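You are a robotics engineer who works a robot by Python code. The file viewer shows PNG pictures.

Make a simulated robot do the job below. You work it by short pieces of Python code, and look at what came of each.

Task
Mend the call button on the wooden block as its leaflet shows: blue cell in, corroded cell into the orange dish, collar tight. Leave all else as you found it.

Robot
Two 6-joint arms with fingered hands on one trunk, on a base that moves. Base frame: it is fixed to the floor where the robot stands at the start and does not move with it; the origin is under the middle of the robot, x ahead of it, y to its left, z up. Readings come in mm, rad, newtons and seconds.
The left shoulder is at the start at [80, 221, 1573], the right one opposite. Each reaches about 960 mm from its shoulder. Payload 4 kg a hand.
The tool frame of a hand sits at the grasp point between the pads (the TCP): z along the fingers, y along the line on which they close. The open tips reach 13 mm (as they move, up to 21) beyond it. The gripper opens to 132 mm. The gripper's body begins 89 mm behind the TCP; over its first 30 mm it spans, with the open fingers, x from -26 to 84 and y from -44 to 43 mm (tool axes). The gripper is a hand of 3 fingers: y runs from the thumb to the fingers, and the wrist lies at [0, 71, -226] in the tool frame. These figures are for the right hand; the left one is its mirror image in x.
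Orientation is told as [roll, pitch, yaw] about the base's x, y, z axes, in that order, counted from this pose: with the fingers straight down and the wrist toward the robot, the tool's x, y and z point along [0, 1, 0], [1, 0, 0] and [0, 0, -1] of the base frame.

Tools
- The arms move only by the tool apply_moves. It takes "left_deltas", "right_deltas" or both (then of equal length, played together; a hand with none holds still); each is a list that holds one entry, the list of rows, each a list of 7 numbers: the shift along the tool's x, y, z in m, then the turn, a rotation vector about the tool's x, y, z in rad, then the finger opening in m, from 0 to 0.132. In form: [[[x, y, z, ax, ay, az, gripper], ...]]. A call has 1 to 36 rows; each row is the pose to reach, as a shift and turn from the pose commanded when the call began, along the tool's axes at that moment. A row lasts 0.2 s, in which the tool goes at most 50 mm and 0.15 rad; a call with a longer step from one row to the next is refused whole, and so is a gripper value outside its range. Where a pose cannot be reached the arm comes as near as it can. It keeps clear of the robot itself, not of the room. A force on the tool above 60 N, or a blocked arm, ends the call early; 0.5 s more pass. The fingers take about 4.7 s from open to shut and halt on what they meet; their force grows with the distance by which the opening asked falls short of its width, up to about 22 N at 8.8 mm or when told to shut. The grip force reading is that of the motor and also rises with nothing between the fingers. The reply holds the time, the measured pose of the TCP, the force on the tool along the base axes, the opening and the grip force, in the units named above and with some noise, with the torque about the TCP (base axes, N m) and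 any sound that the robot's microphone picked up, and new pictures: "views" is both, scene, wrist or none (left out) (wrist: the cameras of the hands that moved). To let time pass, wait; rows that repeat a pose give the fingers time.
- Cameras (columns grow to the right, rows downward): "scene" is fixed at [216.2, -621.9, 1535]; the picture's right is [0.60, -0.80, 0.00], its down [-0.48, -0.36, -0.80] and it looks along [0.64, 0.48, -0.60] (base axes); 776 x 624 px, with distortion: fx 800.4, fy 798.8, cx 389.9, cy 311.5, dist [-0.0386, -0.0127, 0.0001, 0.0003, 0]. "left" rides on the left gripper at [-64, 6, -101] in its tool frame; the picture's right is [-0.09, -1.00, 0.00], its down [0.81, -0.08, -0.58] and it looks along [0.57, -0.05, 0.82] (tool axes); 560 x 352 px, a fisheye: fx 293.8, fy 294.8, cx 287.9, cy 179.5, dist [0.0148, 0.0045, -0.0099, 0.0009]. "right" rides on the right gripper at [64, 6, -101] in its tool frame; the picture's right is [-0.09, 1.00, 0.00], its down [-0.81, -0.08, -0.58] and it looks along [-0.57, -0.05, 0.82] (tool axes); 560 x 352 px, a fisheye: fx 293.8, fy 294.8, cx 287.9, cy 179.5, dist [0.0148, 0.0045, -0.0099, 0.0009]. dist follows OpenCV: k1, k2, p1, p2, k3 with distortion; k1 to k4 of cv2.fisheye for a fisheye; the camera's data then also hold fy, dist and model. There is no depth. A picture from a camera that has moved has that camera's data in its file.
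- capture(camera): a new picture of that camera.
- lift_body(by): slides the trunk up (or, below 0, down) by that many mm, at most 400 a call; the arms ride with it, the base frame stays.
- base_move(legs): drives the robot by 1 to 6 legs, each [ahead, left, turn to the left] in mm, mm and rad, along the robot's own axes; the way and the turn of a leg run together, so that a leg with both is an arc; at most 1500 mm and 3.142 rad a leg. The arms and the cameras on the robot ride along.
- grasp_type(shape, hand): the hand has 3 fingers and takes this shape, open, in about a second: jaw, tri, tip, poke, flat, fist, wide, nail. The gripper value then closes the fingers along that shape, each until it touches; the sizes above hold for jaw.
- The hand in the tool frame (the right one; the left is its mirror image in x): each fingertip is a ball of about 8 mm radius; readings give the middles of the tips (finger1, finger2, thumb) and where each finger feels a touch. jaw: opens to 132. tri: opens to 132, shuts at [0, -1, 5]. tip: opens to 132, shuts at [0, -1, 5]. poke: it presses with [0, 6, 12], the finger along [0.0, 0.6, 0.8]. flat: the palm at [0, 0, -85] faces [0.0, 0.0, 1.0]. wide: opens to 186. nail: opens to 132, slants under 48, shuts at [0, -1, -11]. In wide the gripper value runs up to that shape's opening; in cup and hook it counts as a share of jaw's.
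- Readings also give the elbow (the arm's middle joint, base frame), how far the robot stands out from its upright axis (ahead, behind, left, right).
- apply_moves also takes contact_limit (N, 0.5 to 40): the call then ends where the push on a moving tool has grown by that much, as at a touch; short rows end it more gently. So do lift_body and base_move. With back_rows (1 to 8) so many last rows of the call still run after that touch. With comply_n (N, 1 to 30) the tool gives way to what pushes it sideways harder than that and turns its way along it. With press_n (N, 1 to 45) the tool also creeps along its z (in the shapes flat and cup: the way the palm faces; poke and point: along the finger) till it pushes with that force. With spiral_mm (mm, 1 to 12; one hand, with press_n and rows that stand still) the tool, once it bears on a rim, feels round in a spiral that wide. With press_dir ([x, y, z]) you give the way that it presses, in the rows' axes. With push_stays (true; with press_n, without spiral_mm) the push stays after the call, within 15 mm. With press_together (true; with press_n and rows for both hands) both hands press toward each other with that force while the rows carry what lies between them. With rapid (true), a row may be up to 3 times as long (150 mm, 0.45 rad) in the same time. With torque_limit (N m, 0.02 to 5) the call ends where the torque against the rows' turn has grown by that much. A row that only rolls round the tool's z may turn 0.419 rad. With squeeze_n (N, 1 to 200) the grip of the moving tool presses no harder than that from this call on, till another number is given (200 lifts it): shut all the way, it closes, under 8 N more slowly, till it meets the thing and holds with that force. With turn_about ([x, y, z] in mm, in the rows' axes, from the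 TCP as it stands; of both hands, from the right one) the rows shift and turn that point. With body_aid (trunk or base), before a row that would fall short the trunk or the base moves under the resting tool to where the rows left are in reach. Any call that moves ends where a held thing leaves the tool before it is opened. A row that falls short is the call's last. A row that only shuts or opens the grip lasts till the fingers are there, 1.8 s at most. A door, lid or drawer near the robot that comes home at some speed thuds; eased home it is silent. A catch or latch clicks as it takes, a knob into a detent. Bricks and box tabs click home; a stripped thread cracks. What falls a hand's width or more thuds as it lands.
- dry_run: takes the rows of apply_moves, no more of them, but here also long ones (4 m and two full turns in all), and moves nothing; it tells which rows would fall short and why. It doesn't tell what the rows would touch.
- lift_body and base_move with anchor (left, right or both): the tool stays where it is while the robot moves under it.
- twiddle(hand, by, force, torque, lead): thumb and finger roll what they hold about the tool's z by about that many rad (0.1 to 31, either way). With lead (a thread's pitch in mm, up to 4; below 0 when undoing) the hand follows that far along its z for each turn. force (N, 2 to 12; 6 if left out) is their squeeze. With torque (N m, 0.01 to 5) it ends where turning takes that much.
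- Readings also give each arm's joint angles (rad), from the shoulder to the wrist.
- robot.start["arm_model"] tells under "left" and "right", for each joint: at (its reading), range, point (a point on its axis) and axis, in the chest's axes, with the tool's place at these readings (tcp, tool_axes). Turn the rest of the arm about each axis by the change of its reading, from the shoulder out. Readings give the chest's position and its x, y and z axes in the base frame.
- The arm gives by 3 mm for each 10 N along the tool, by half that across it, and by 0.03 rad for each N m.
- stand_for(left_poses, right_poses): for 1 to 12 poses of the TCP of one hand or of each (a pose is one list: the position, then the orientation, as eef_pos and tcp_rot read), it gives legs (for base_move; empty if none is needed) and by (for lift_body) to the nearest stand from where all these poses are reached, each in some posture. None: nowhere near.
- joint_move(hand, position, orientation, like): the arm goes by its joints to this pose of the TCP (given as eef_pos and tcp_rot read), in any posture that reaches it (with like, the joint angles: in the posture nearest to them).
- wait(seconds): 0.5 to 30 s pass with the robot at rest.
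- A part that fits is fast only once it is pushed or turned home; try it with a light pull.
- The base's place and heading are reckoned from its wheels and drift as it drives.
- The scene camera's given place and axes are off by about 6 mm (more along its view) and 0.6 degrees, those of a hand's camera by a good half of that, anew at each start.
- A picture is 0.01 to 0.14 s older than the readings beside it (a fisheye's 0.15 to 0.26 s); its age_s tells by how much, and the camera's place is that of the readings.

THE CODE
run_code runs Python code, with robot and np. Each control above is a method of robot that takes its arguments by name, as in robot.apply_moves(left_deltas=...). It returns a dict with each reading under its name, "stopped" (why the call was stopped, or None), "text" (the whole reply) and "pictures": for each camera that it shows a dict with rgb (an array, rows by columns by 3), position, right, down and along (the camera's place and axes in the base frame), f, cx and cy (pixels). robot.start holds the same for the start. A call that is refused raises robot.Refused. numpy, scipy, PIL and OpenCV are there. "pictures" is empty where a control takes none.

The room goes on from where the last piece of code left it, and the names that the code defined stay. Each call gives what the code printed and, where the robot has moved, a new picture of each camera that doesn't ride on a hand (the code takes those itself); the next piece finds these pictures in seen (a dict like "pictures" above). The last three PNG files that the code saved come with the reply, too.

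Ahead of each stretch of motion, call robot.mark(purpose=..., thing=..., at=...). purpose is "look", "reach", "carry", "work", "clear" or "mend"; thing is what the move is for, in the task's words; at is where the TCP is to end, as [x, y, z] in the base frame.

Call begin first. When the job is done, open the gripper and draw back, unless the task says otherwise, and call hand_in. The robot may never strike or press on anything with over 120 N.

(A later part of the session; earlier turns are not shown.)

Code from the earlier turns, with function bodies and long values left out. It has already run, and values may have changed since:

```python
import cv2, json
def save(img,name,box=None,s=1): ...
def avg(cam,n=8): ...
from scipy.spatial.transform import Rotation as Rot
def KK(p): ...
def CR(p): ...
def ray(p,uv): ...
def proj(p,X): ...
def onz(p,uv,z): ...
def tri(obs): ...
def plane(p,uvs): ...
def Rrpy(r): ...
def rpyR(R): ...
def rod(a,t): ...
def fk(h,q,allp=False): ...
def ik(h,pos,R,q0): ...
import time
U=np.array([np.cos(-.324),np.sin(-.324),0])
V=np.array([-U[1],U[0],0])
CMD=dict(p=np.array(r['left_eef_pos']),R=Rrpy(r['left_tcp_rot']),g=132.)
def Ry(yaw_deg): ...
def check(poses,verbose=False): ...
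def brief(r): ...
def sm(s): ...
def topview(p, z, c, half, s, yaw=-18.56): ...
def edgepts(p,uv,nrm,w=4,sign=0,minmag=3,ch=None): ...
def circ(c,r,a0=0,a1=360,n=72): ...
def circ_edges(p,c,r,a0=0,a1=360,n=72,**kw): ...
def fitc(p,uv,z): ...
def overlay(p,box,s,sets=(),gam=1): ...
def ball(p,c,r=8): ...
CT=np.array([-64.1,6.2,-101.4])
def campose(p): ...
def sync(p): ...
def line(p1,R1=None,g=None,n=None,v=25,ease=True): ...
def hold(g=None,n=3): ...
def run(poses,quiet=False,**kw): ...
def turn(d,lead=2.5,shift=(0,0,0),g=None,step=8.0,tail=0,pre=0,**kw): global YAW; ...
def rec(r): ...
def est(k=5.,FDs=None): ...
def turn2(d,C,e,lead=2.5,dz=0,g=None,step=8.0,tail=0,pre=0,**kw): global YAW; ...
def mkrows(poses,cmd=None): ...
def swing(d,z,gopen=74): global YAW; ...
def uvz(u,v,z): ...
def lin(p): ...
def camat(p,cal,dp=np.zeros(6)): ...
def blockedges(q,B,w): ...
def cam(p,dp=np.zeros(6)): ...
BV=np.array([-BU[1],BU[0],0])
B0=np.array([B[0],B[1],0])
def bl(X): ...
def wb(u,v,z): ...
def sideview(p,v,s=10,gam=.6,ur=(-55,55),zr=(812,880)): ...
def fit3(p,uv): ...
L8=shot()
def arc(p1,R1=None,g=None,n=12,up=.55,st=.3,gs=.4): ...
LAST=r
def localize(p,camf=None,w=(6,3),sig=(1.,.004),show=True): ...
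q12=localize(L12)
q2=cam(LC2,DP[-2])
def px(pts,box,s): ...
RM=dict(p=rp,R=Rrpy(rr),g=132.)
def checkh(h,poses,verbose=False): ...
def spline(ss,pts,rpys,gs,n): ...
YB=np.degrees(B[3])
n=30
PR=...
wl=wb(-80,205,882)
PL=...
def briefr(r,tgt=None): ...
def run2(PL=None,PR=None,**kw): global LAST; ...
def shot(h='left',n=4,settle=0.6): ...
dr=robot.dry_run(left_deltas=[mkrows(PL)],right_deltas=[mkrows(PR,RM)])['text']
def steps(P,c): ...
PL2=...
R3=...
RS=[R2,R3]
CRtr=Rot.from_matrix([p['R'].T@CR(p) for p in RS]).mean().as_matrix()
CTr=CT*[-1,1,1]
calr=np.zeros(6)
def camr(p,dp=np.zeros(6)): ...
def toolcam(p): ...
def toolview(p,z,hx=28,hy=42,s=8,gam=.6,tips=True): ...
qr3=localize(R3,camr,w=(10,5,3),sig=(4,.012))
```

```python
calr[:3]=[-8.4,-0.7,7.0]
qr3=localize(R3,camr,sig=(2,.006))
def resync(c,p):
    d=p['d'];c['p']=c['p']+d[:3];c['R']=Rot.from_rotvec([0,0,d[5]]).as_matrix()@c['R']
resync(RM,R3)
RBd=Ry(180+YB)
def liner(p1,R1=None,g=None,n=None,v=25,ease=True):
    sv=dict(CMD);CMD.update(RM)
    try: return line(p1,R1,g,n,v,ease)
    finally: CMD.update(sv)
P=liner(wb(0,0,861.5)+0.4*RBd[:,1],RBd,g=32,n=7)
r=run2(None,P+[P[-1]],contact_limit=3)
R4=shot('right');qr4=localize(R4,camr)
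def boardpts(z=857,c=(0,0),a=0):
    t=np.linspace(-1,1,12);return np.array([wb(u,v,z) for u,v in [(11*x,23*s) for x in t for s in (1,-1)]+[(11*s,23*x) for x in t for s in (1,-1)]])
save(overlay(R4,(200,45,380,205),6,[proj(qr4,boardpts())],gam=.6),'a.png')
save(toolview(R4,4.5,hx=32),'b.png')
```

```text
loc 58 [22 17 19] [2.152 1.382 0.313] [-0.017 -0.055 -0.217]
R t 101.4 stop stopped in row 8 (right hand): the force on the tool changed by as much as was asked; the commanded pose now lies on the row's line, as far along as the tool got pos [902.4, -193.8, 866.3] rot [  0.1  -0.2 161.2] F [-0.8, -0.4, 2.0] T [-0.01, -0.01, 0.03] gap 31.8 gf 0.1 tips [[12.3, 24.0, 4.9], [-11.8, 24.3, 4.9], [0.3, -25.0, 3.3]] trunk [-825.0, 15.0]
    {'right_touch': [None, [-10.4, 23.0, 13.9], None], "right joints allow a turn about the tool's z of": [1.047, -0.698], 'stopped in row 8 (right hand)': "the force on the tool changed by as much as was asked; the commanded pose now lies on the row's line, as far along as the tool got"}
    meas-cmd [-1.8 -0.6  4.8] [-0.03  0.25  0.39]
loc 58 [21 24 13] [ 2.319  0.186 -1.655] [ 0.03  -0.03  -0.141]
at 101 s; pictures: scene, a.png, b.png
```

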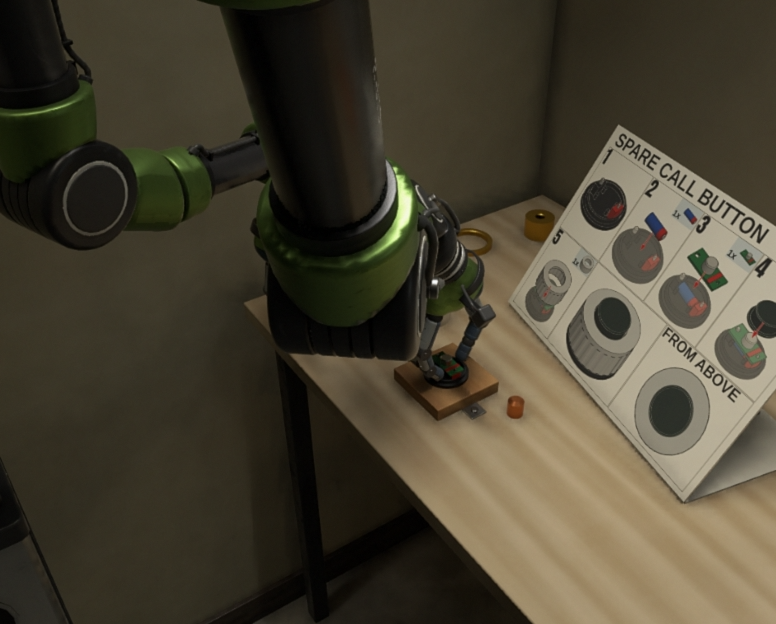

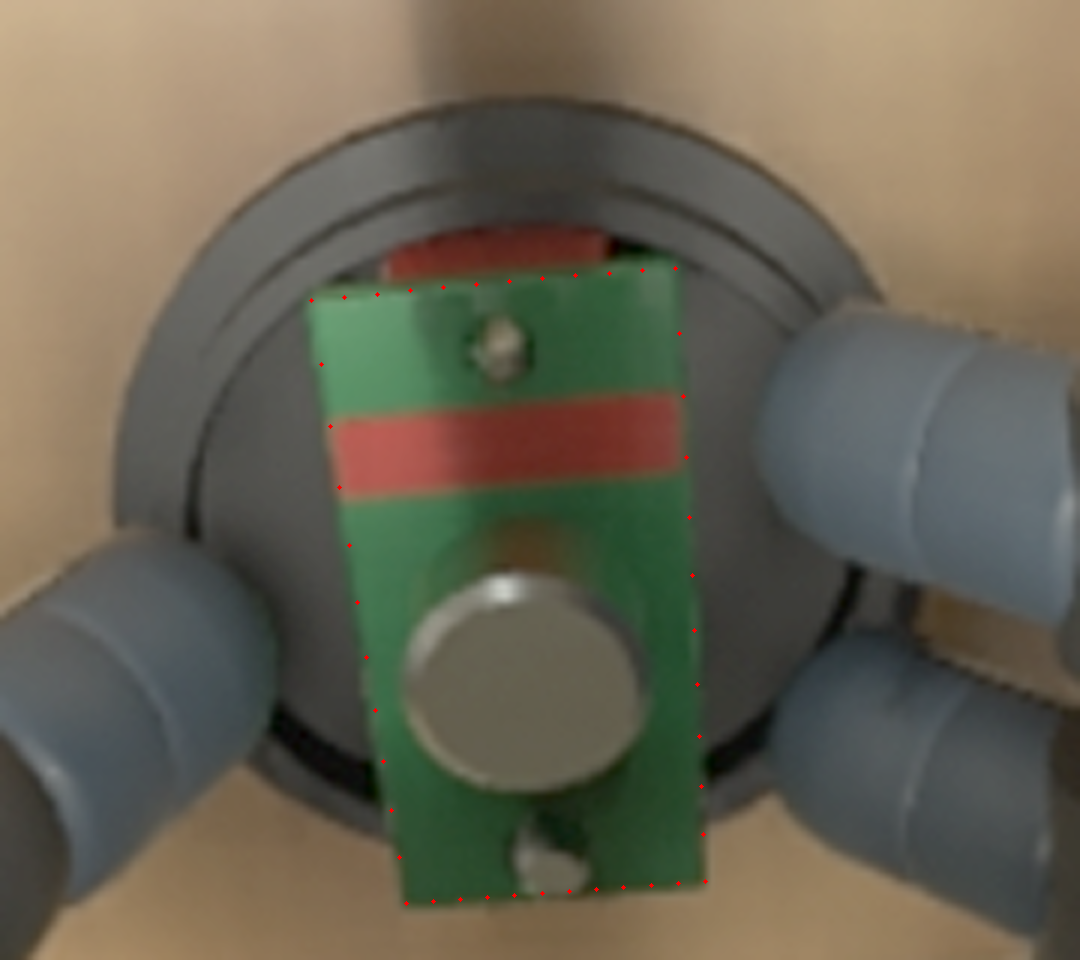

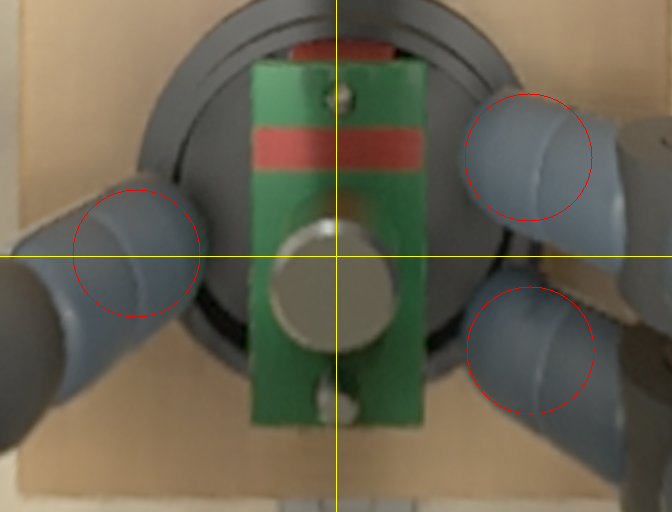

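```python
b=np.array([200,45])
ring_out=px([(215,335),(280,258),(380,203),(500,178),(620,188),(720,235),(775,290)],b,6)
ring_in=px([(188,500),(200,430),(240,352),(305,290),(420,238),(520,226),(620,238),(720,280),(775,325),(862,590),(840,645),(710,770),(380,792),(280,738)],b,6)
fl=px([(113,480),(150,320),(300,155),(520,96),(750,160),(860,265),(260,770),(380,842)],b,6)
for nm,pp in [('out',ring_out),('in',ring_in),('flange',fl)]:
    for z in [838,841,844,847,850]:
        x,res=fitc(qr4,pp,z);print(nm,z,bl([x[0],x[1],z])[:2],round(x[2],1),round(res,2))
b=np.array([220,40]);pp=px([(170,490),(190,620),(280,735),(350,768),(680,718),(750,610),(770,500),(745,400)],b,7)
for z in [838,841,844,847,850]:
    x,res=fitc(q12,pp,z);print('L in',z,bl([x[0],x[1],z])[:2],round(x[2],1),round(res,2))
print(R4['cp']+R4['d'][:3])
sets=lambda q:[proj(q,circ(wb(0,0,z),r_,n=40)) for z,r_ in [(840,30),(845,26)]]+[proj(q,boardpts())]
qq=camr(R2,R3['d']*0+[2,1.4,0,0,0,0])
save(np.hstack([overlay(q2,(215,280,315,352),7,sets(q2),gam=.5),overlay(qq,(500,160,560,232),7,sets(qq),gam=.5)]),'a.png')
S5=avg('scene',8);save(overlay(S5,(400,320,500,410),10,gam=.6),'b.png')
```

```text
out 838 [1.032 1.432] 26.1 0.16
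out 841 [0.89  0.012] 25.5 0.16
out 844 [ 0.749 -1.407] 24.8 0.16
out 847 [ 0.608 -2.827] 24.2 0.15
out 850 [ 0.466 -4.247] 23.5 0.15
in 838 [0.701 4.712] 26.0 0.22
in 841 [0.567 3.212] 25.4 0.21
in 844 [0.433 1.712] 24.7 0.21
in 847 [0.299 0.212] 24.1 0.2
in 850 [ 0.165 -1.288] 23.4 0.2
flange 838 [0.169 1.875] 31.9 0.31
flange 841 [0.05  0.447] 31.1 0.3
flange 844 [-0.069 -0.98 ] 30.4 0.3
flange 847 [-0.187 -2.408] 29.6 0.29
flange 850 [-0.306 -3.835] 28.8 0.28
L in 838 [-0.821 -2.934] 25.7 0.16
L in 841 [-0.438 -1.745] 25.2 0.15
L in 844 [-0.055 -0.556] 24.7 0.15
L in 847 [0.328 0.633] 24.3 0.15
L in 850 [0.711 1.822] 23.8 0.15
[ 904.719 -193.614  864.645]
at 101 s; pictures: a.png, b.png
```

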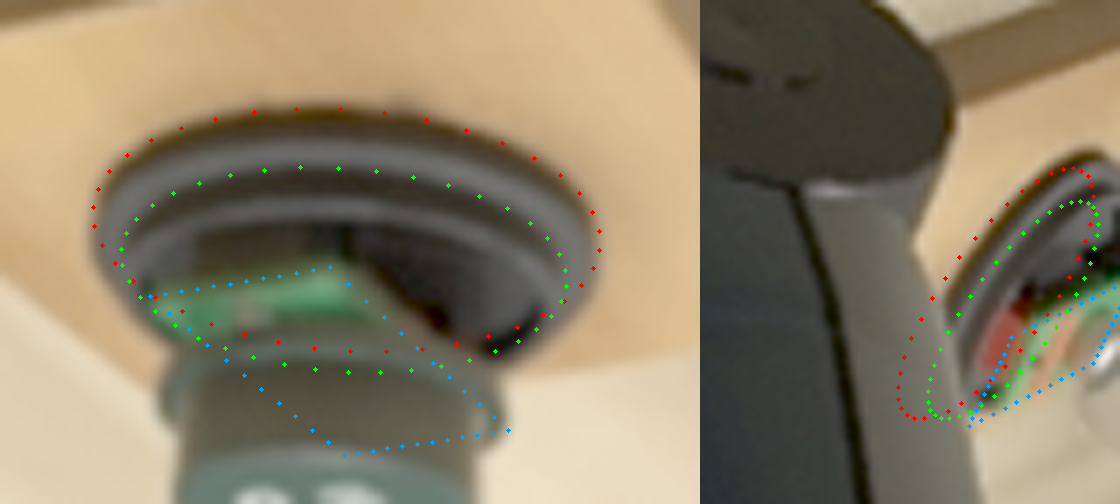

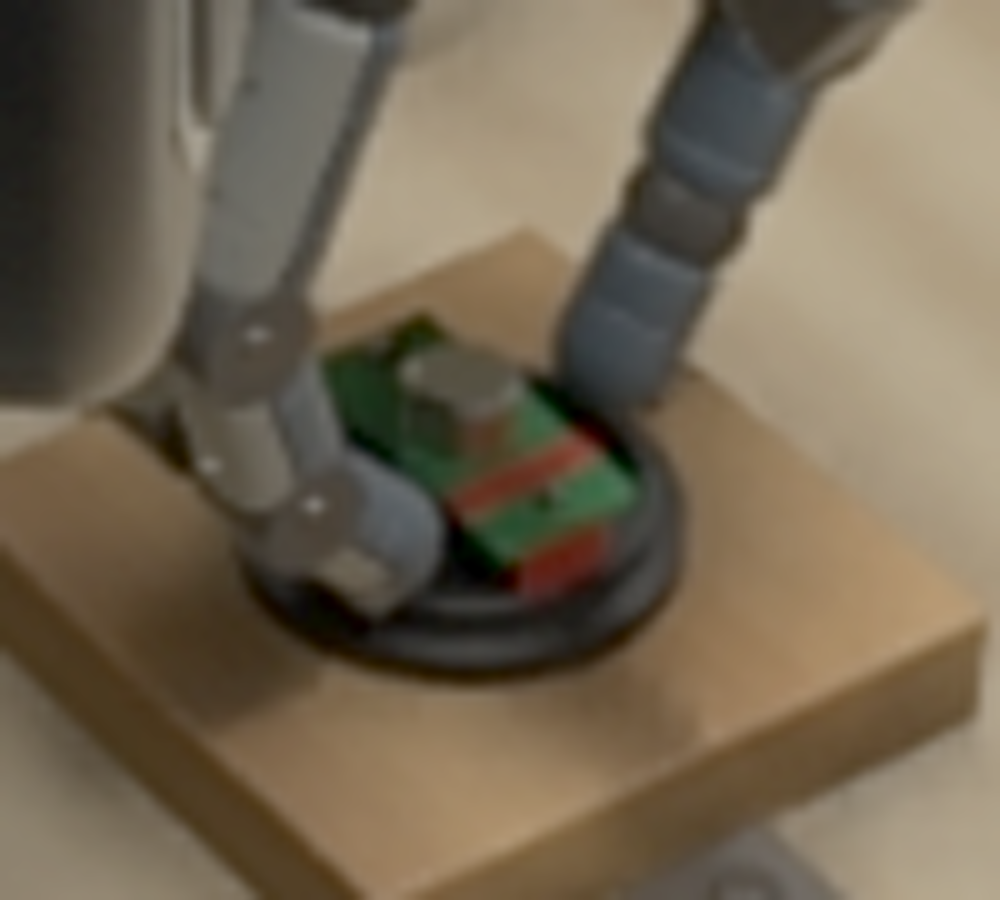

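```python
RM.update(p=np.r_[P[-1][0][:2],864.8],R=RBd)
pp=RM['p']+[0,0,0.5]
r=run2(None,[(pp,RBd,32),(pp,RBd,8),(pp,RBd,8),(pp,RBd,8),(pp,RBd,8)],squeeze_n=5)
R5=shot('right');qr5=localize(R5,camr)
save(overlay(R5,(200,45,380,205),6,[proj(qr5,boardpts())],gam=.6),'a.png')
S5=avg('scene',8);save(overlay(S5,(400,320,500,410),10,gam=.6),'b.png')
```

```text
R t 102.9 stop None pos [902.8, -192.7, 865.5] rot [  0.1  -0.2 161.2] F [0.0, 1.4, 0.2] T [0.01, 0.03, 0.03] gap 22.8 gf 4.8 tips [[11.4, 17.8, 5.0], [-12.3, 18.2, 4.6], [-0.2, -18.0, 3.3]] trunk [-825.0, 15.0]
    {'right_mean force': [-0.32, 0.13, 0.18], 'right_touch': [[12.9, 11.4, 4.4], [-12.4, 11.7, 5.2], [-0.3, -11.6, 4.3]], "right joints allow a turn about the tool's z of": [1.047, -0.698]}
    meas-cmd [-1.4  0.5  0.2] [-0.05  0.2   0.39]
loc 56 [21 22 13] [ 0.184 -0.356 -0.413] [-0.012  0.004  0.141]
at 103 s; pictures: scene, a.png, b.png
```

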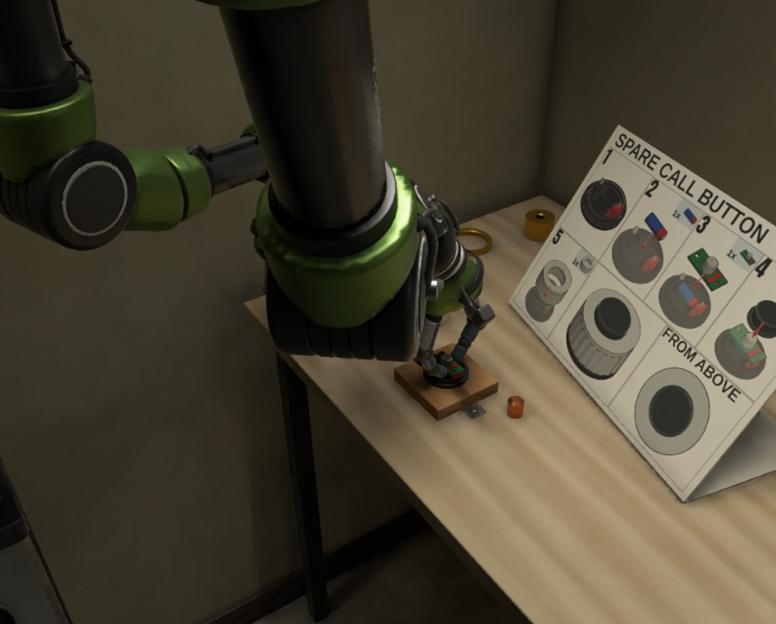

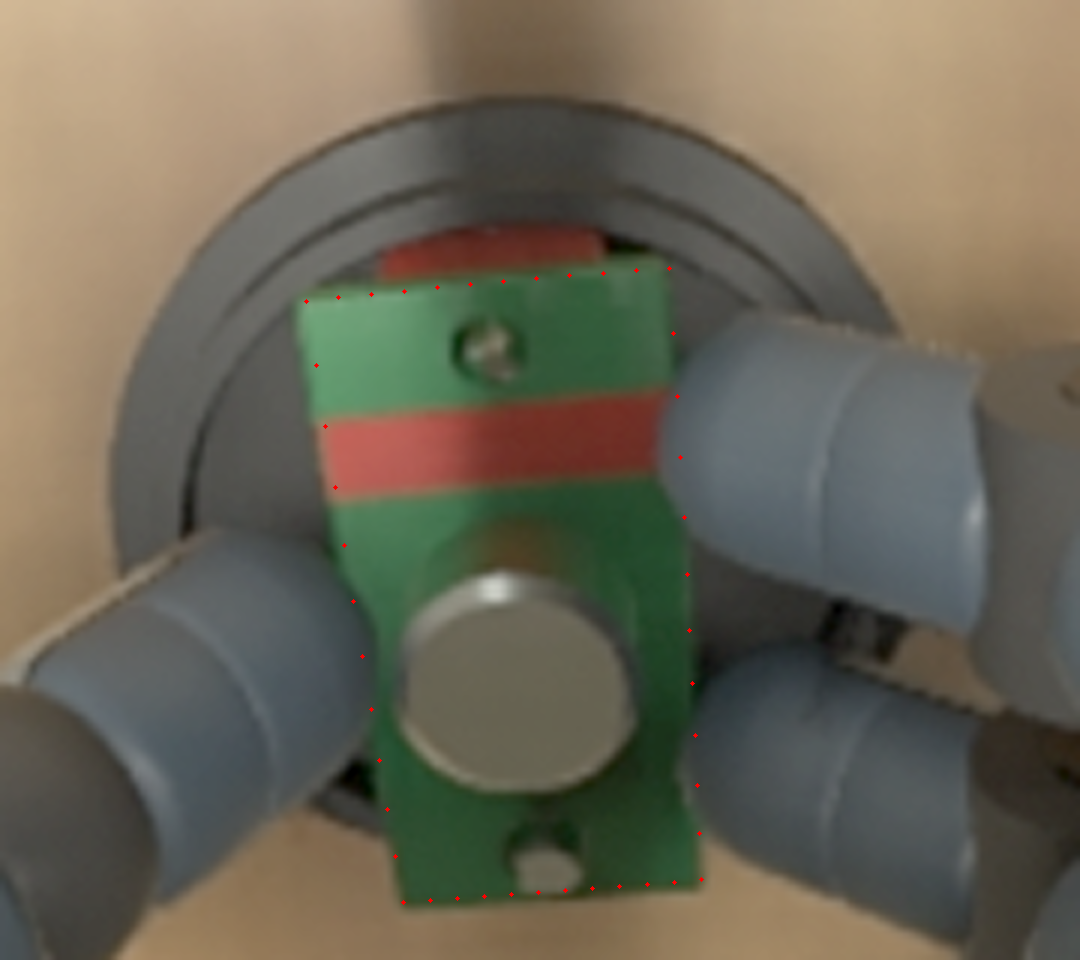

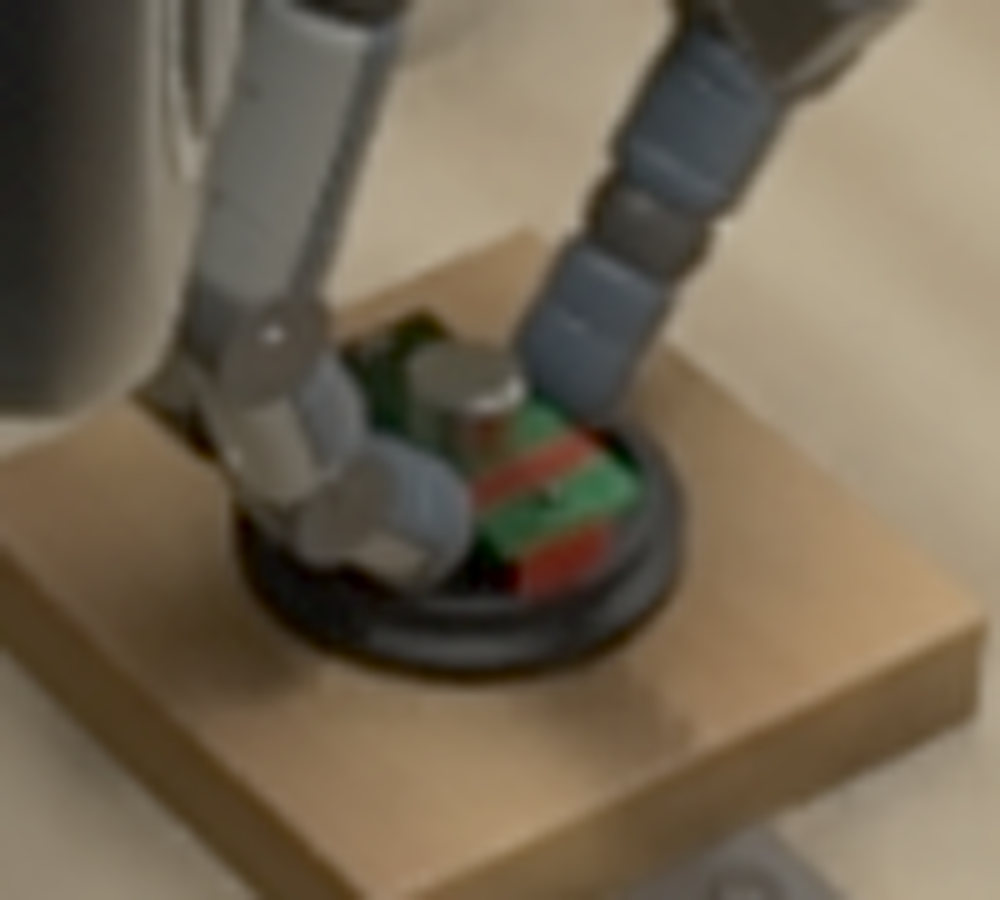

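```python
BOARD_OFF=dict(p=RM['p'].copy(),R=RM['R'].copy(),img=R5)
park=uvz(890,-190,930)
robot.mark(purpose='carry',thing='green board, off its pins and held aside',at=park.round().tolist())
P=[(RM['p']+[0,0,z],RBd,8) for z in [1,3,5.5,8,10,11,11]]
r=run2(None,P,contact_limit=4)
R6=shot('right');qr6=localize(R6,camr)
save(np.hstack([overlay(p,(200,45,380,205),4,gam=.6) for p in (R5,R6)]),'a.png')
```

```text
R t 104.5 stop None pos [902.8, -192.0, 876.5] rot [  0.1  -0.2 161.2] F [0.7, -0.3, 0.6] T [0.01, 0.02, 0.01] gap 22.4 gf 5.0 tips [[11.4, 17.8, 5.0], [-12.3, 18.2, 4.6], [-0.2, -18.0, 3.3]] trunk [-825.0, 15.0]
    {'right_touch': [[11.4, 10.8, 5.0], [-12.6, 10.9, 4.6], [0.0, -11.4, 4.7]], "right joints allow a turn about the tool's z of": [1.222, -0.524]}
    meas-cmd [-1.4  1.2  0.2] [0.   0.18 0.39]
loc 49 [22 12 15] [ 0.394 -0.045 -1.365] [-0.001 -0.006  0.236]
at 105 s; pictures: scene, a.png
```

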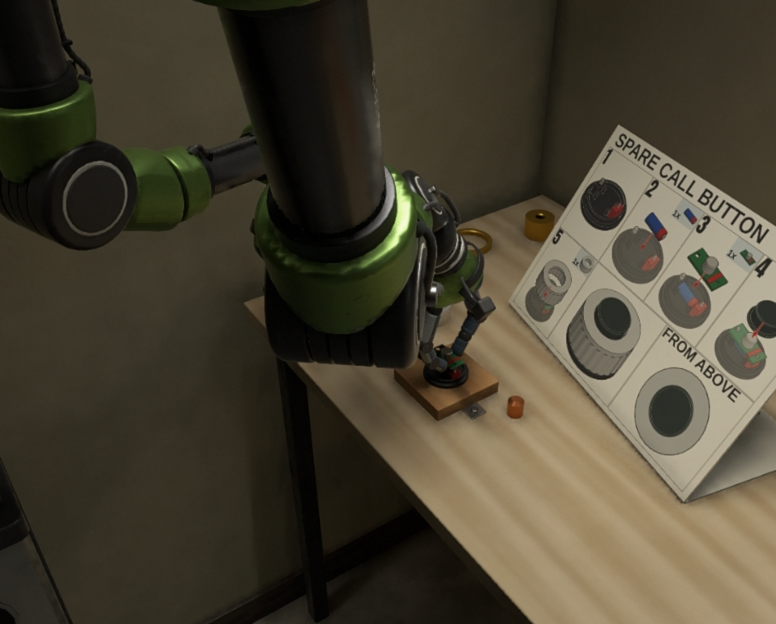

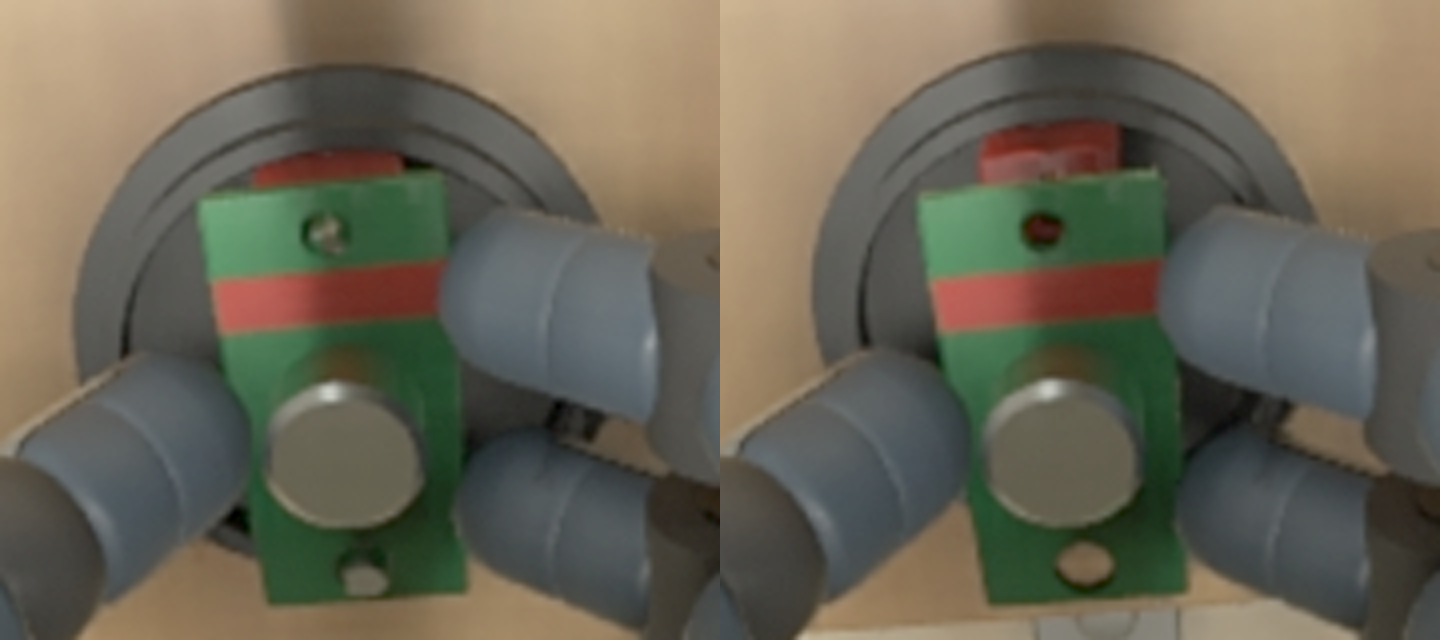

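```python
n=14
PR=spline([0,.2,.6,.9,1],[RM['p'],RM['p']-BV*12+[0,0,22],uvz(900,-70,925),uvz(891,-182,930),park],[[0,0,180+YB]]*2+[[0,0,150],[0,0,141],[0,0,140]],[8]*5,n)
hv=wb(-2,0,888)
PL=spline([0,.15,.6,.9,1],[CMD['p'],CMD['p']-BV*3,wb(-38,95,888),wb(-4,6,888),hv],[np.degrees(rpyR(CMD['R']))]*2+[[0,-12,YB-2],[0,-7,YB],[0,-7,YB]],[30,30,24,24,24],n)
print(steps(PL,CMD),steps(PR,RM));checkh('left',PL);checkh('right',PR)
dr=robot.dry_run(left_deltas=[mkrows(PL)],right_deltas=[mkrows(PR,RM)])['text'];print(dr)
if 'every row' in dr:
    robot.mark(purpose='reach',thing='corroded cell (left hand); board held aside',at=[904,-193,858])
    r=run2(PL+[PL[-1]],PR+[PR[-1]]);L15=shot(n=8);R7=shot('right',settle=0)
    q15=localize(L15)
    save(overlay(L15,(220,45,360,185),7,gam=.55),'a.png');save(R7['rgb'],'b.png',None,2)
```

```text
(np.float64(27.119340280119253), 0.029112980515460532) (np.float64(36.78495150116809), 0.04477855592997755)
left ik worst 0.0 margin 0.017 maxstep 0.08 qend [-0.226  0.165  0.     1.253  0.122 -1.984  0.221]
right ik worst 0.0 margin 0.655 maxstep 0.101 qend [-0.27  -0.231  0.     1.784 -0.476 -1.022 -2.346]
every row is in reach
left fingertips at the last pose, as now bent (base frame): [[919.0, -212.0, 886.0], [927.0, -189.0, 886.0], [878.0, -185.0, 881.0]]
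right fingertips at the last pose, as now bent (base frame): [[762.0, -462.0, 926.0], [777.0, -443.0, 927.0], [797.0, -476.0, 928.0]]
t 108.7 stop stopped in row 15 (right hand): the held thing left the tool; the commanded pose is now the measured one pos [900.3, -192.6, 888.6] rot [ -0.2  -7.2 -19.3] F [-0.5, 0.7, -0.1] T [0.0, -0.02, 0.02] gap 23.7 gf 0.0 tips [[-12.2, 19.7, 5.2], [12.0, 19.4, 4.4], [-0.5, -20.8, 4.0]]
    {"left joints allow a turn about the tool's z of": [3.316, -2.793], 'heard': 'thud', 'stopped in row 15 (right hand)': 'the held thing left the tool; the commanded pose is now the measured one'}
    meas-cmd [-2.4  0.1  0.6] [-0.29 -0.13 -0.12] [-825.0, 15.0]
R t 108.7 stop stopped in row 15 (right hand): the held thing left the tool; the commanded pose is now the measured one pos [783.1, -463.5, 932.3] rot [  0.3   0.2 140.3] F [0.5, -0.6, 0.4] T [0.03, 0.01, -0.01] gap 13.6 gf 1.3 tips [[12.3, 14.6, 4.8], [-11.7, 14.8, 4.9], [0.5, -13.9, 4.3]] trunk [-825.0, 15.0]
    {"right joints allow a turn about the tool's z of": [1.571, -0.349], 'heard': 'thud', 'stopped in row 15 (right hand)': 'the held thing left the tool; the commanded pose is now the measured one'}
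    meas-cmd [-0.1 -0.   2.3] [-0.37  0.01  0.32]
loc 58 [18 17 23] [ 0.199 -0.397 -0.568] [0.003 0.008 0.114]
at 109 s; pictures: scene, a.png, b.png
```

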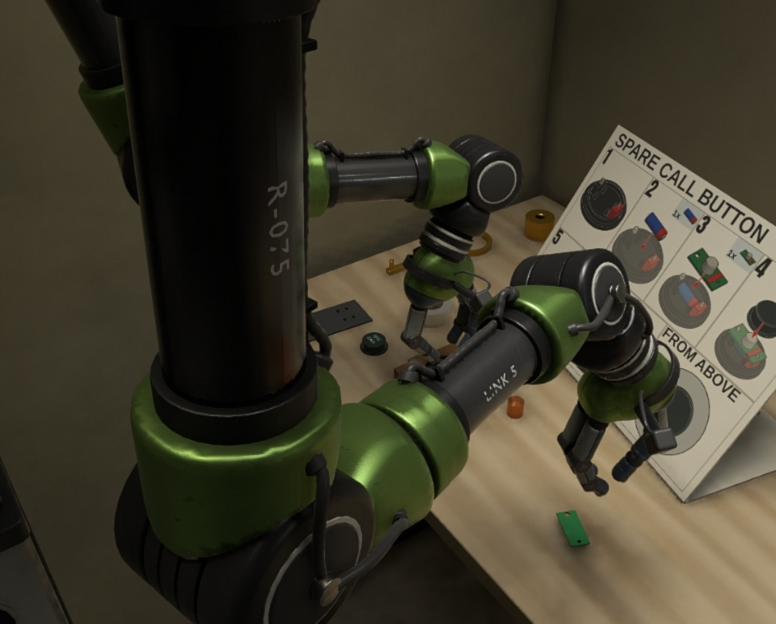

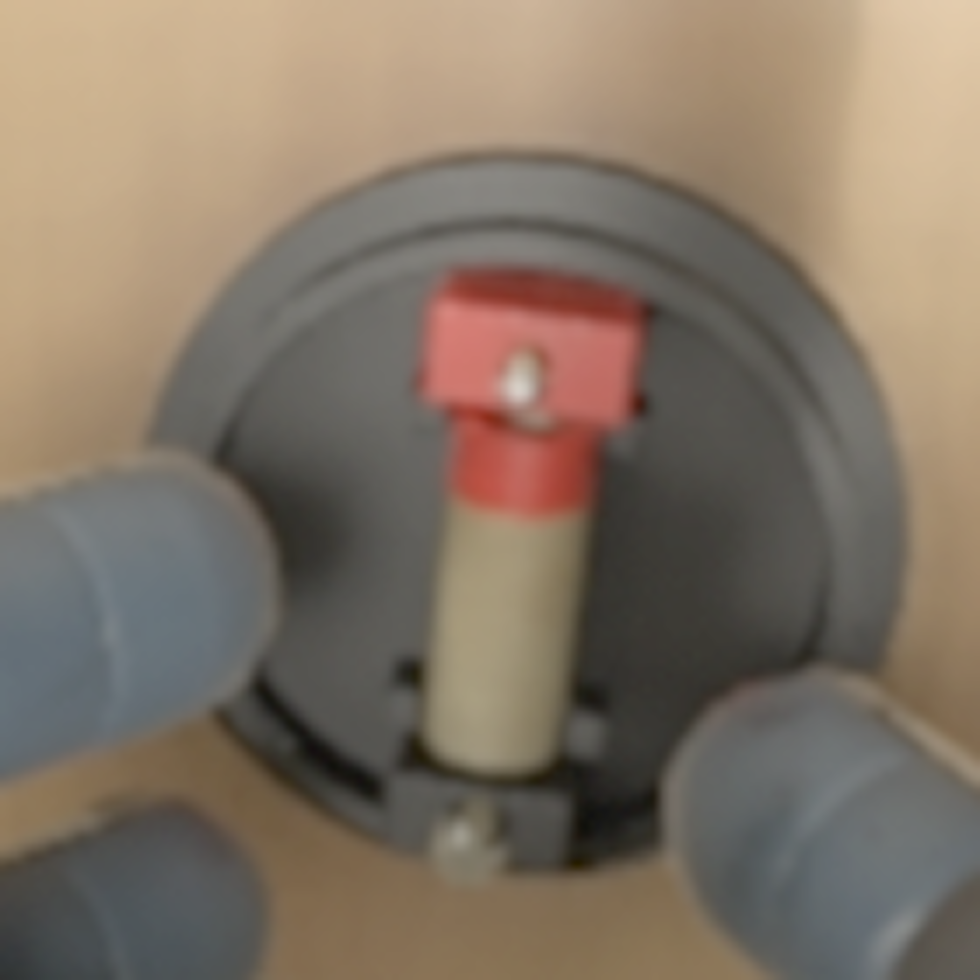

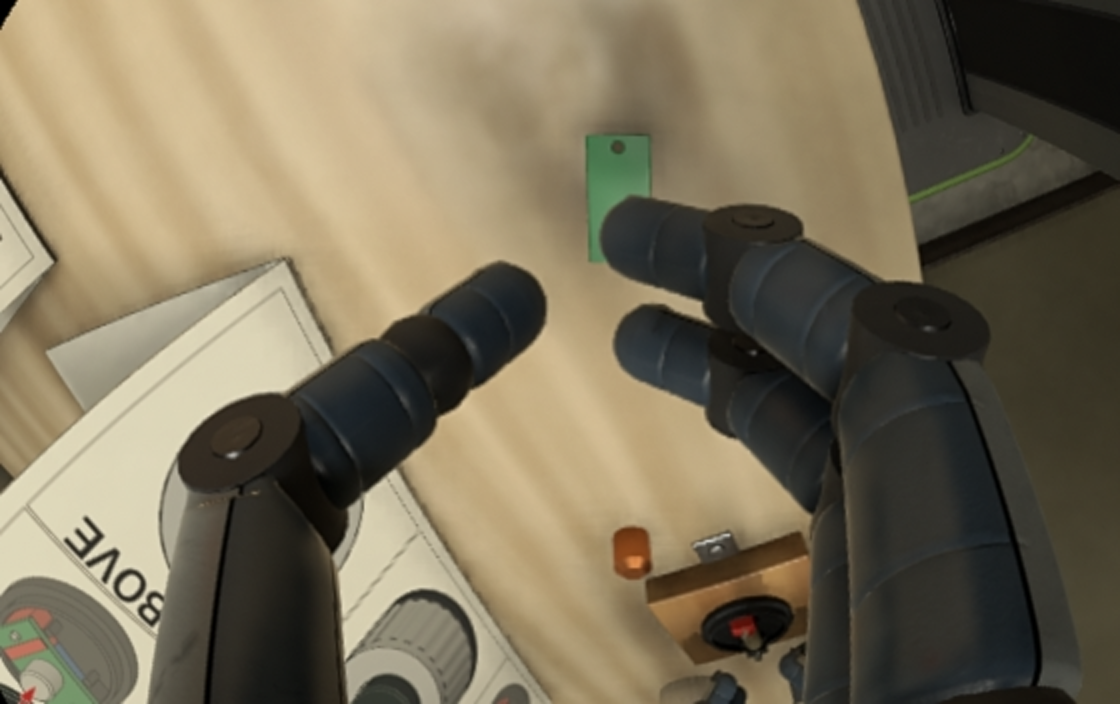

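```python
resync(CMD,L15)
R8=shot('right',n=8);S6=avg('scene',10)
qr8=camr(R8,np.array([1.8,0,-1,0,0,0]))
save(overlay(R8,(275,55,345,145),10,gam=.7),'a.png');save(overlay(S6,(540,500,610,560),14,gam=.7),'b.png')
save(np.hstack([topview(q15,851,B0,32,11,YB)]),'c.png')
b=np.array([220,45])
for nm,pp in dict(redpost=[(430,293),(648,322),(636,425),(423,398)],blackpost=[(392,768),(575,790),(566,868),(387,845)],chock=[(395,690),(420,715),(605,718),(600,755),(635,455),(400,660),(607,683)],cell=[(448,500),(593,512),(425,745),(562,755)]).items():
    for z in [845,849,853,856]: print(nm,z,bl(onz(q15,px(pp,b,7),z))[:,:2].round(1).tolist())
```

```text
redpost 845 [[8.2, -19.3], [-7.8, -19.3], [-8.0, -11.3], [8.0, -11.1]]
redpost 849 [[7.7, -20.5], [-7.9, -20.6], [-8.0, -12.7], [7.5, -12.5]]
redpost 853 [[7.2, -21.7], [-8.0, -21.8], [-8.1, -14.1], [7.0, -14.0]]
redpost 856 [[6.8, -22.7], [-8.0, -22.7], [-8.1, -15.2], [6.7, -15.0]]
blackpost 845 [[7.9, 21.0], [-7.2, 20.5], [-7.4, 28.1], [7.8, 28.5]]
blackpost 849 [[7.4, 18.7], [-7.3, 18.2], [-7.4, 25.6], [7.3, 26.0]]
blackpost 853 [[6.9, 16.4], [-7.4, 15.9], [-7.5, 23.0], [6.8, 23.4]]
blackpost 856 [[6.6, 14.6], [-7.4, 14.2], [-7.6, 21.1], [6.4, 21.5]]
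chock 845 [[8.2, 13.8], [6.0, 15.8], [-8.8, 13.6], [-8.8, 17.0], [-8.2, -8.9], [8.0, 11.1], [-8.5, 10.4]]
chock 849 [[7.7, 11.7], [5.6, 13.6], [-8.8, 11.4], [-8.8, 14.8], [-8.3, -10.4], [7.5, 9.0], [-8.6, 8.4]]
chock 853 [[7.2, 9.6], [5.1, 11.4], [-8.8, 9.3], [-8.9, 12.5], [-8.3, -11.9], [7.0, 7.0], [-8.6, 6.4]]
chock 856 [[6.8, 8.0], [4.8, 9.8], [-8.9, 7.7], [-8.9, 10.9], [-8.4, -13.0], [6.7, 5.4], [-8.7, 4.8]]
cell 845 [[5.4, -3.1], [-5.7, -3.8], [5.4, 18.5], [-5.8, 17.5]]
cell 849 [[5.0, -4.8], [-5.8, -5.4], [5.0, 16.2], [-5.9, 15.3]]
cell 853 [[4.6, -6.4], [-5.9, -7.1], [4.5, 13.9], [-6.0, 13.0]]
cell 856 [[4.2, -7.7], [-6.0, -8.3], [4.2, 12.2], [-6.1, 11.4]]
at 109 s; pictures: a.png, b.png, c.png
```

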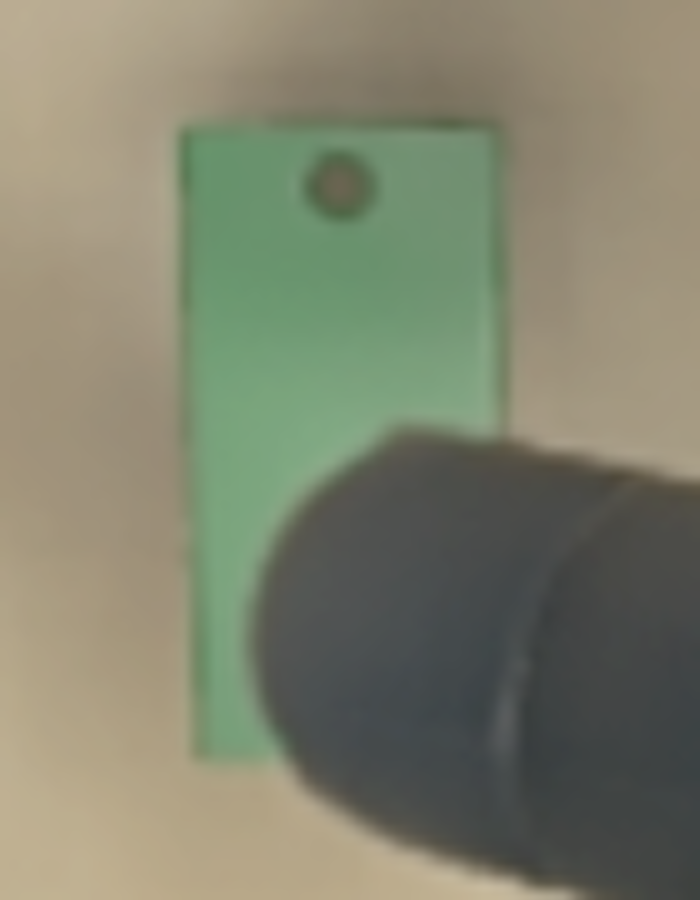

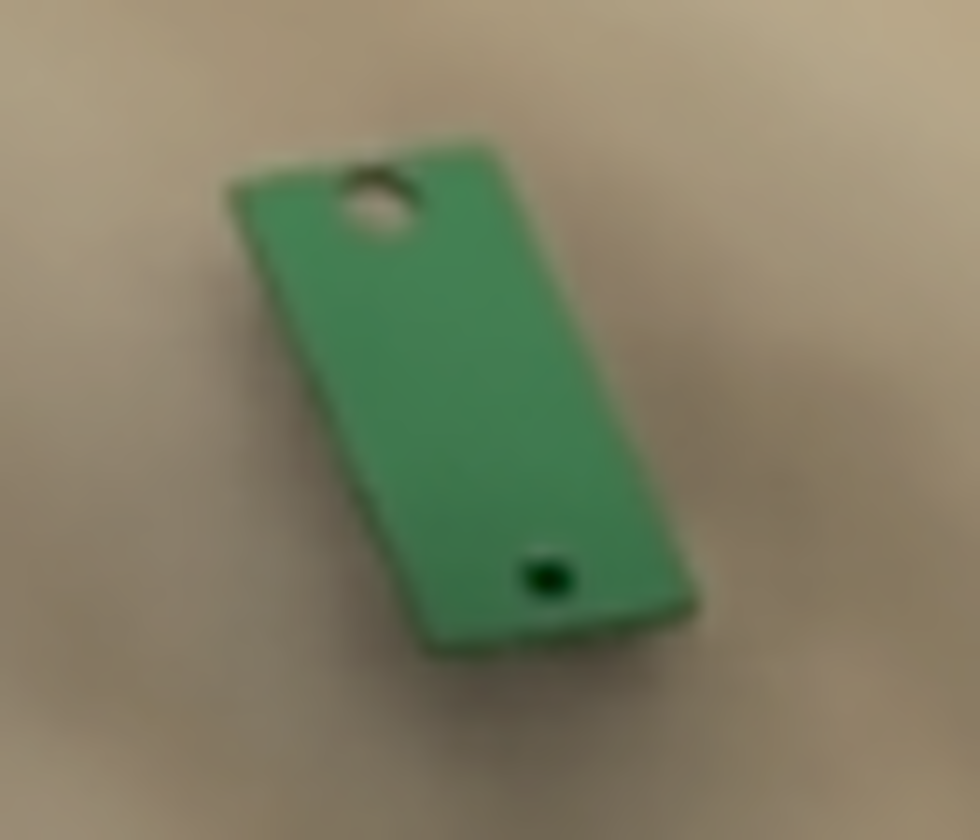

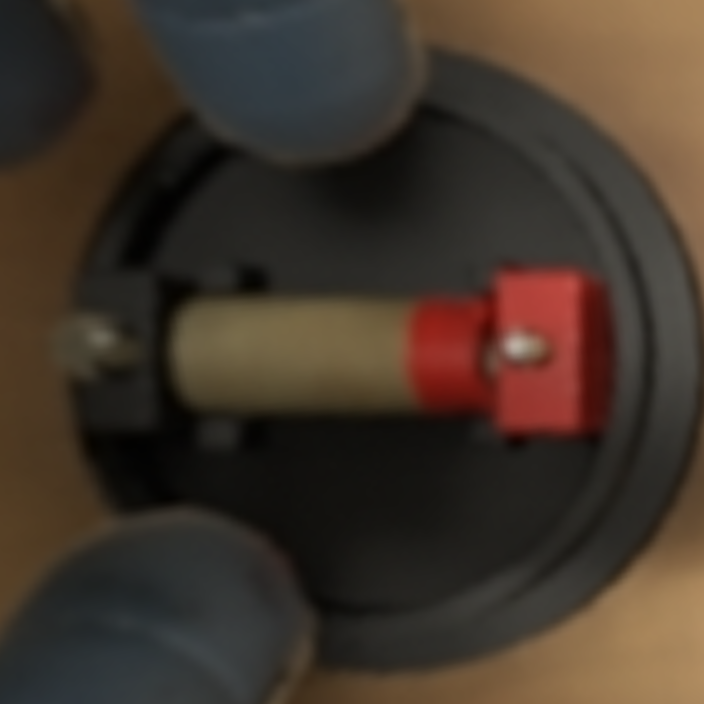

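```python
print([repr(x[2]) for x in PR]);print(LAST['text'][-700:])
def shift(a,b,box):
    A=cv2.cvtColor(a['rgb'],cv2.COLOR_RGB2GRAY).astype(np.float32);Bm=cv2.cvtColor(b['rgb'],cv2.COLOR_RGB2GRAY).astype(np.float32)
    T=A[box[1]:box[3],box[0]:box[2]];W=np.array([[1,0,box[0]],[0,1,box[1]]],np.float32)
    c,W=cv2.findTransformECC(T,Bm,W,cv2.MOTION_TRANSLATION,(3,100,1e-6),None,1);return (W[:,2]-box[:2]).round(2),round(c,3)
for nm,bx in dict(plunger=(266,138,308,180),stripe=(260,108,305,130),thumb=(205,145,255,185),f1=(315,105,370,135),f2=(320,158,370,185)).items(): print(nm,shift(R5,R6,bx))
d=np.abs(R5['rgb'].astype(int)-R6['rgb']).clip(0,64).astype(np.uint8)*3
save(np.hstack([toolview(R5,4,hx=30,hy=35,s=10),toolview(R6,4,hx=30,hy=35,s=10)]),'a.png')
b=np.array([275,55]);cr=px([(180,125),(505,122),(195,762)],b,10)
for z in [828,831,834,837]:
    X=onz(qr8,cr,z);print(z,np.linalg.norm(X[1]-X[0]),np.linalg.norm(X[2]-X[0]),(X[1]+X[2])/2,np.degrees(np.arctan2(*(X[2]-X[0])[1::-1])),np.degrees(np.arctan2(*(X[1]-X[0])[1::-1])))
X=onz(S6,px([(225,180),(490,135),(702,600),(425,652)],np.array([540,500]),14),831);print(X,np.linalg.norm(X-np.roll(X,1,0),axis=1))
save(overlay(R8,(60,90,520,290),3,gam=.5),'b.png')
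```

```text
['8.0', '8.0', '8.0', '8.0', '8.0', '8.0', '8.0', '8.0', '8.0', '8.0', '8.0', '8.0', '8.0', '8.0']
: jaw
right_fingertips: [[12.3, 14.6, 4.8], [-11.7, 14.8, 4.9], [0.5, -13.9, 4.3]]
right_joint angles: [-0.269, -0.229, 0.0, 1.791, -0.478, -1.023, -2.354]
right_elbow: [389.2, -400.1, 1197.2]
left joints allow a turn about the tool's z of: [3.316, -2.793]
right joints allow a turn about the tool's z of: [1.571, -0.349]
trunk travel left (down, up): [-825.0, 15.0]
robot x, y, heading: [429.4, -171.2, -0.313]
stands out: [562.0, 290.0, 307.0, 309.0]
chest position: [427.4, -170.1, 1573.8]
chest axes: [[0.9516, -0.3072, -0.0017], [0.3072, 0.9516, 0.0001], [0.0016, -0.0006, 1.0]]
heard: thud
stopped in row 15 (right hand): the held thing left the tool; the commanded pose is now the measured one
plunger (array([-0.34, -0.71]), 0.981)
stripe (array([ 0.34, -0.57]), 0.995)
thumb (array([-0.04, -0.28]), 0.932)
f1 (array([-0.46, -0.15]), 0.986)
f2 (array([-0.13,  0.25]), 0.979)
828 21.98656034434917 48.06274657694698 [ 784.23  -443.011  828.   ] 46.659017900642525 136.54498252514347
831 21.653354175525106 47.33435598745764 [ 783.637 -443.908  831.   ] 46.65901790064248 136.54498252514333
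834 21.320148006701046 46.60596539796818 [ 783.044 -444.806  834.   ] 46.65901790064249 136.5449825251436
837 20.98694183787707 45.877574808478755 [ 782.451 -445.704  837.   ] 46.659017900642546 136.5449825251437
[[ 785.953 -425.476  831.   ]
 [ 802.491 -440.334  831.   ]
 [ 771.293 -473.628  831.   ]
 [ 754.416 -458.765  831.   ]] [45.856 22.232 45.627 22.489]
at 109 s; pictures: a.png, b.png
```

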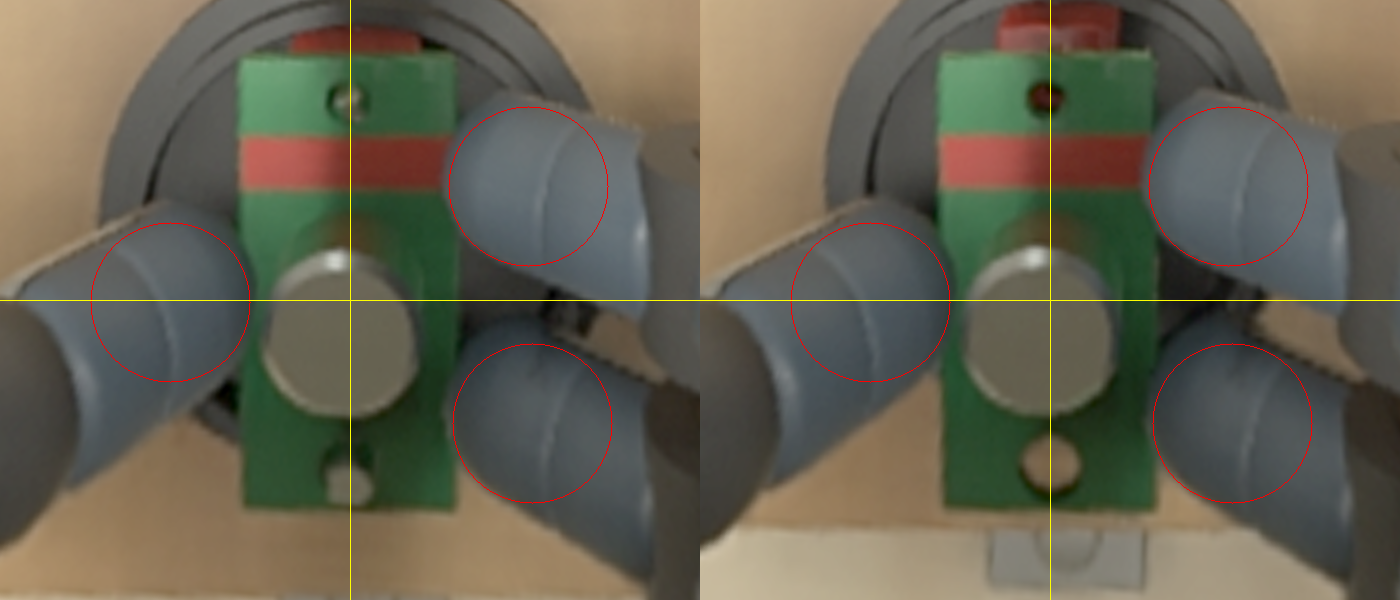

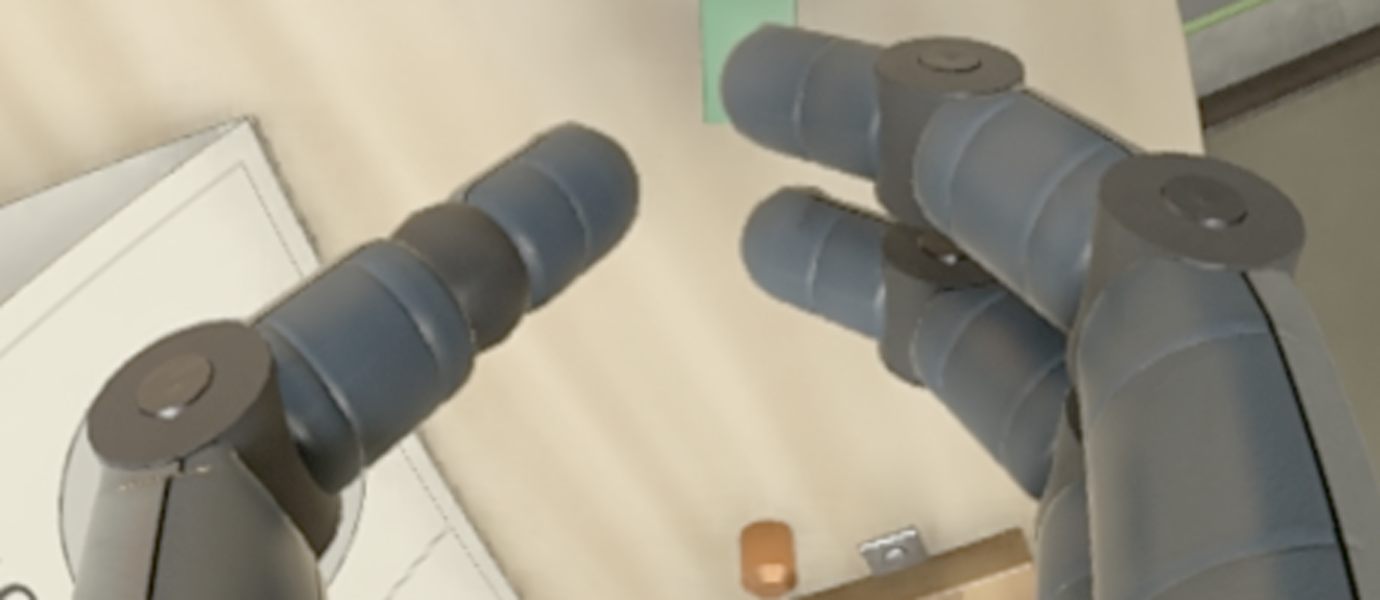

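```python
RM['p']=RM['p']+[1.8,0,-0.5];RM['R']=Ry(140.1)
bc=np.array([783.2,-444.5,0]);Rf=Ry(136.6);yf=Rf[:,1]
robot.mark(purpose='mend',thing='green board, turn it plunger up',at=(bc-8*yf+[0,0,836]).round().tolist())
P=liner(bc-7*yf+[0,0,852],Rf,g=50,n=8)
r=run2(None,P+[P[-1]])
R9=shot('right');qr9=camr(R9)
def greenfit(q,z,c,half=40,s=6,yaw=0):
    im=topview(q,z,c,half,s,yaw).astype(float);m=((im[...,1]>1.15*im[...,0]+2)&(im[...,1]>1.12*im[...,2]+2)).astype(np.uint8)
    m=cv2.morphologyEx(m,cv2.MORPH_OPEN,np.ones((5,5),np.uint8))
    pts=np.argwhere(m)[:,::-1].astype(np.float32);bx=cv2.boxPoints(cv2.minAreaRect(pts))
    u=np.array([np.cos(np.radians(yaw)),np.sin(np.radians(yaw))]);v=np.array([-u[1],u[0]])
    X=np.array([c[:2]-((p[1]+.5)/s-half)*u-((p[0]+.5)/s-half)*v for p in bx]);e1,e2=X[1]-X[0],X[2]-X[1]
    if np.linalg.norm(e1)<np.linalg.norm(e2): e1,e2=e2,e1
    return X.mean(0),round(np.linalg.norm(e1),1),round(np.linalg.norm(e2),1),round(np.degrees(np.arctan2(e1[1],e1[0]))%180,1)
for z in [828,831,834]: print(z,greenfit(qr9,z,bc),greenfit(qr8,z,bc))
save(overlay(R9,(160,40,420,220),4,gam=.7),'a.png')
```

```text
R t 110.9 stop None pos [786.9, -449.2, 852.1] rot [  0.2  -0.2 136.7] F [0.2, 0.5, 0.3] T [0.01, 0.0, 0.0] gap 49.5 gf 0.0 tips [[12.3, 33.0, 4.9], [-11.6, 33.3, 4.7], [-0.5, -33.8, 3.7]] trunk [-825.0, 15.0]
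    {"right joints allow a turn about the tool's z of": [5.585, -0.524]}
    meas-cmd [-1.4  0.1  0.1] [-0.05  0.28  0.05]
828 (array([ 783.007, -439.862]), np.float64(46.6), np.float64(22.5), np.float64(46.8)) (array([ 784.144, -443.068]), np.float64(47.9), np.float64(22.3), np.float64(46.8))
831 (array([ 782.087, -441.034]), np.float64(45.3), np.float64(21.9), np.float64(46.8)) (array([ 783.465, -443.947]), np.float64(47.1), np.float64(22.0), np.float64(47.1))
834 (array([ 781.135, -442.226]), np.float64(44.2), np.float64(21.3), np.float64(46.8)) (array([ 782.896, -444.855]), np.float64(46.4), np.float64(21.7), np.float64(47.0))
at 111 s; pictures: scene, a.png
```

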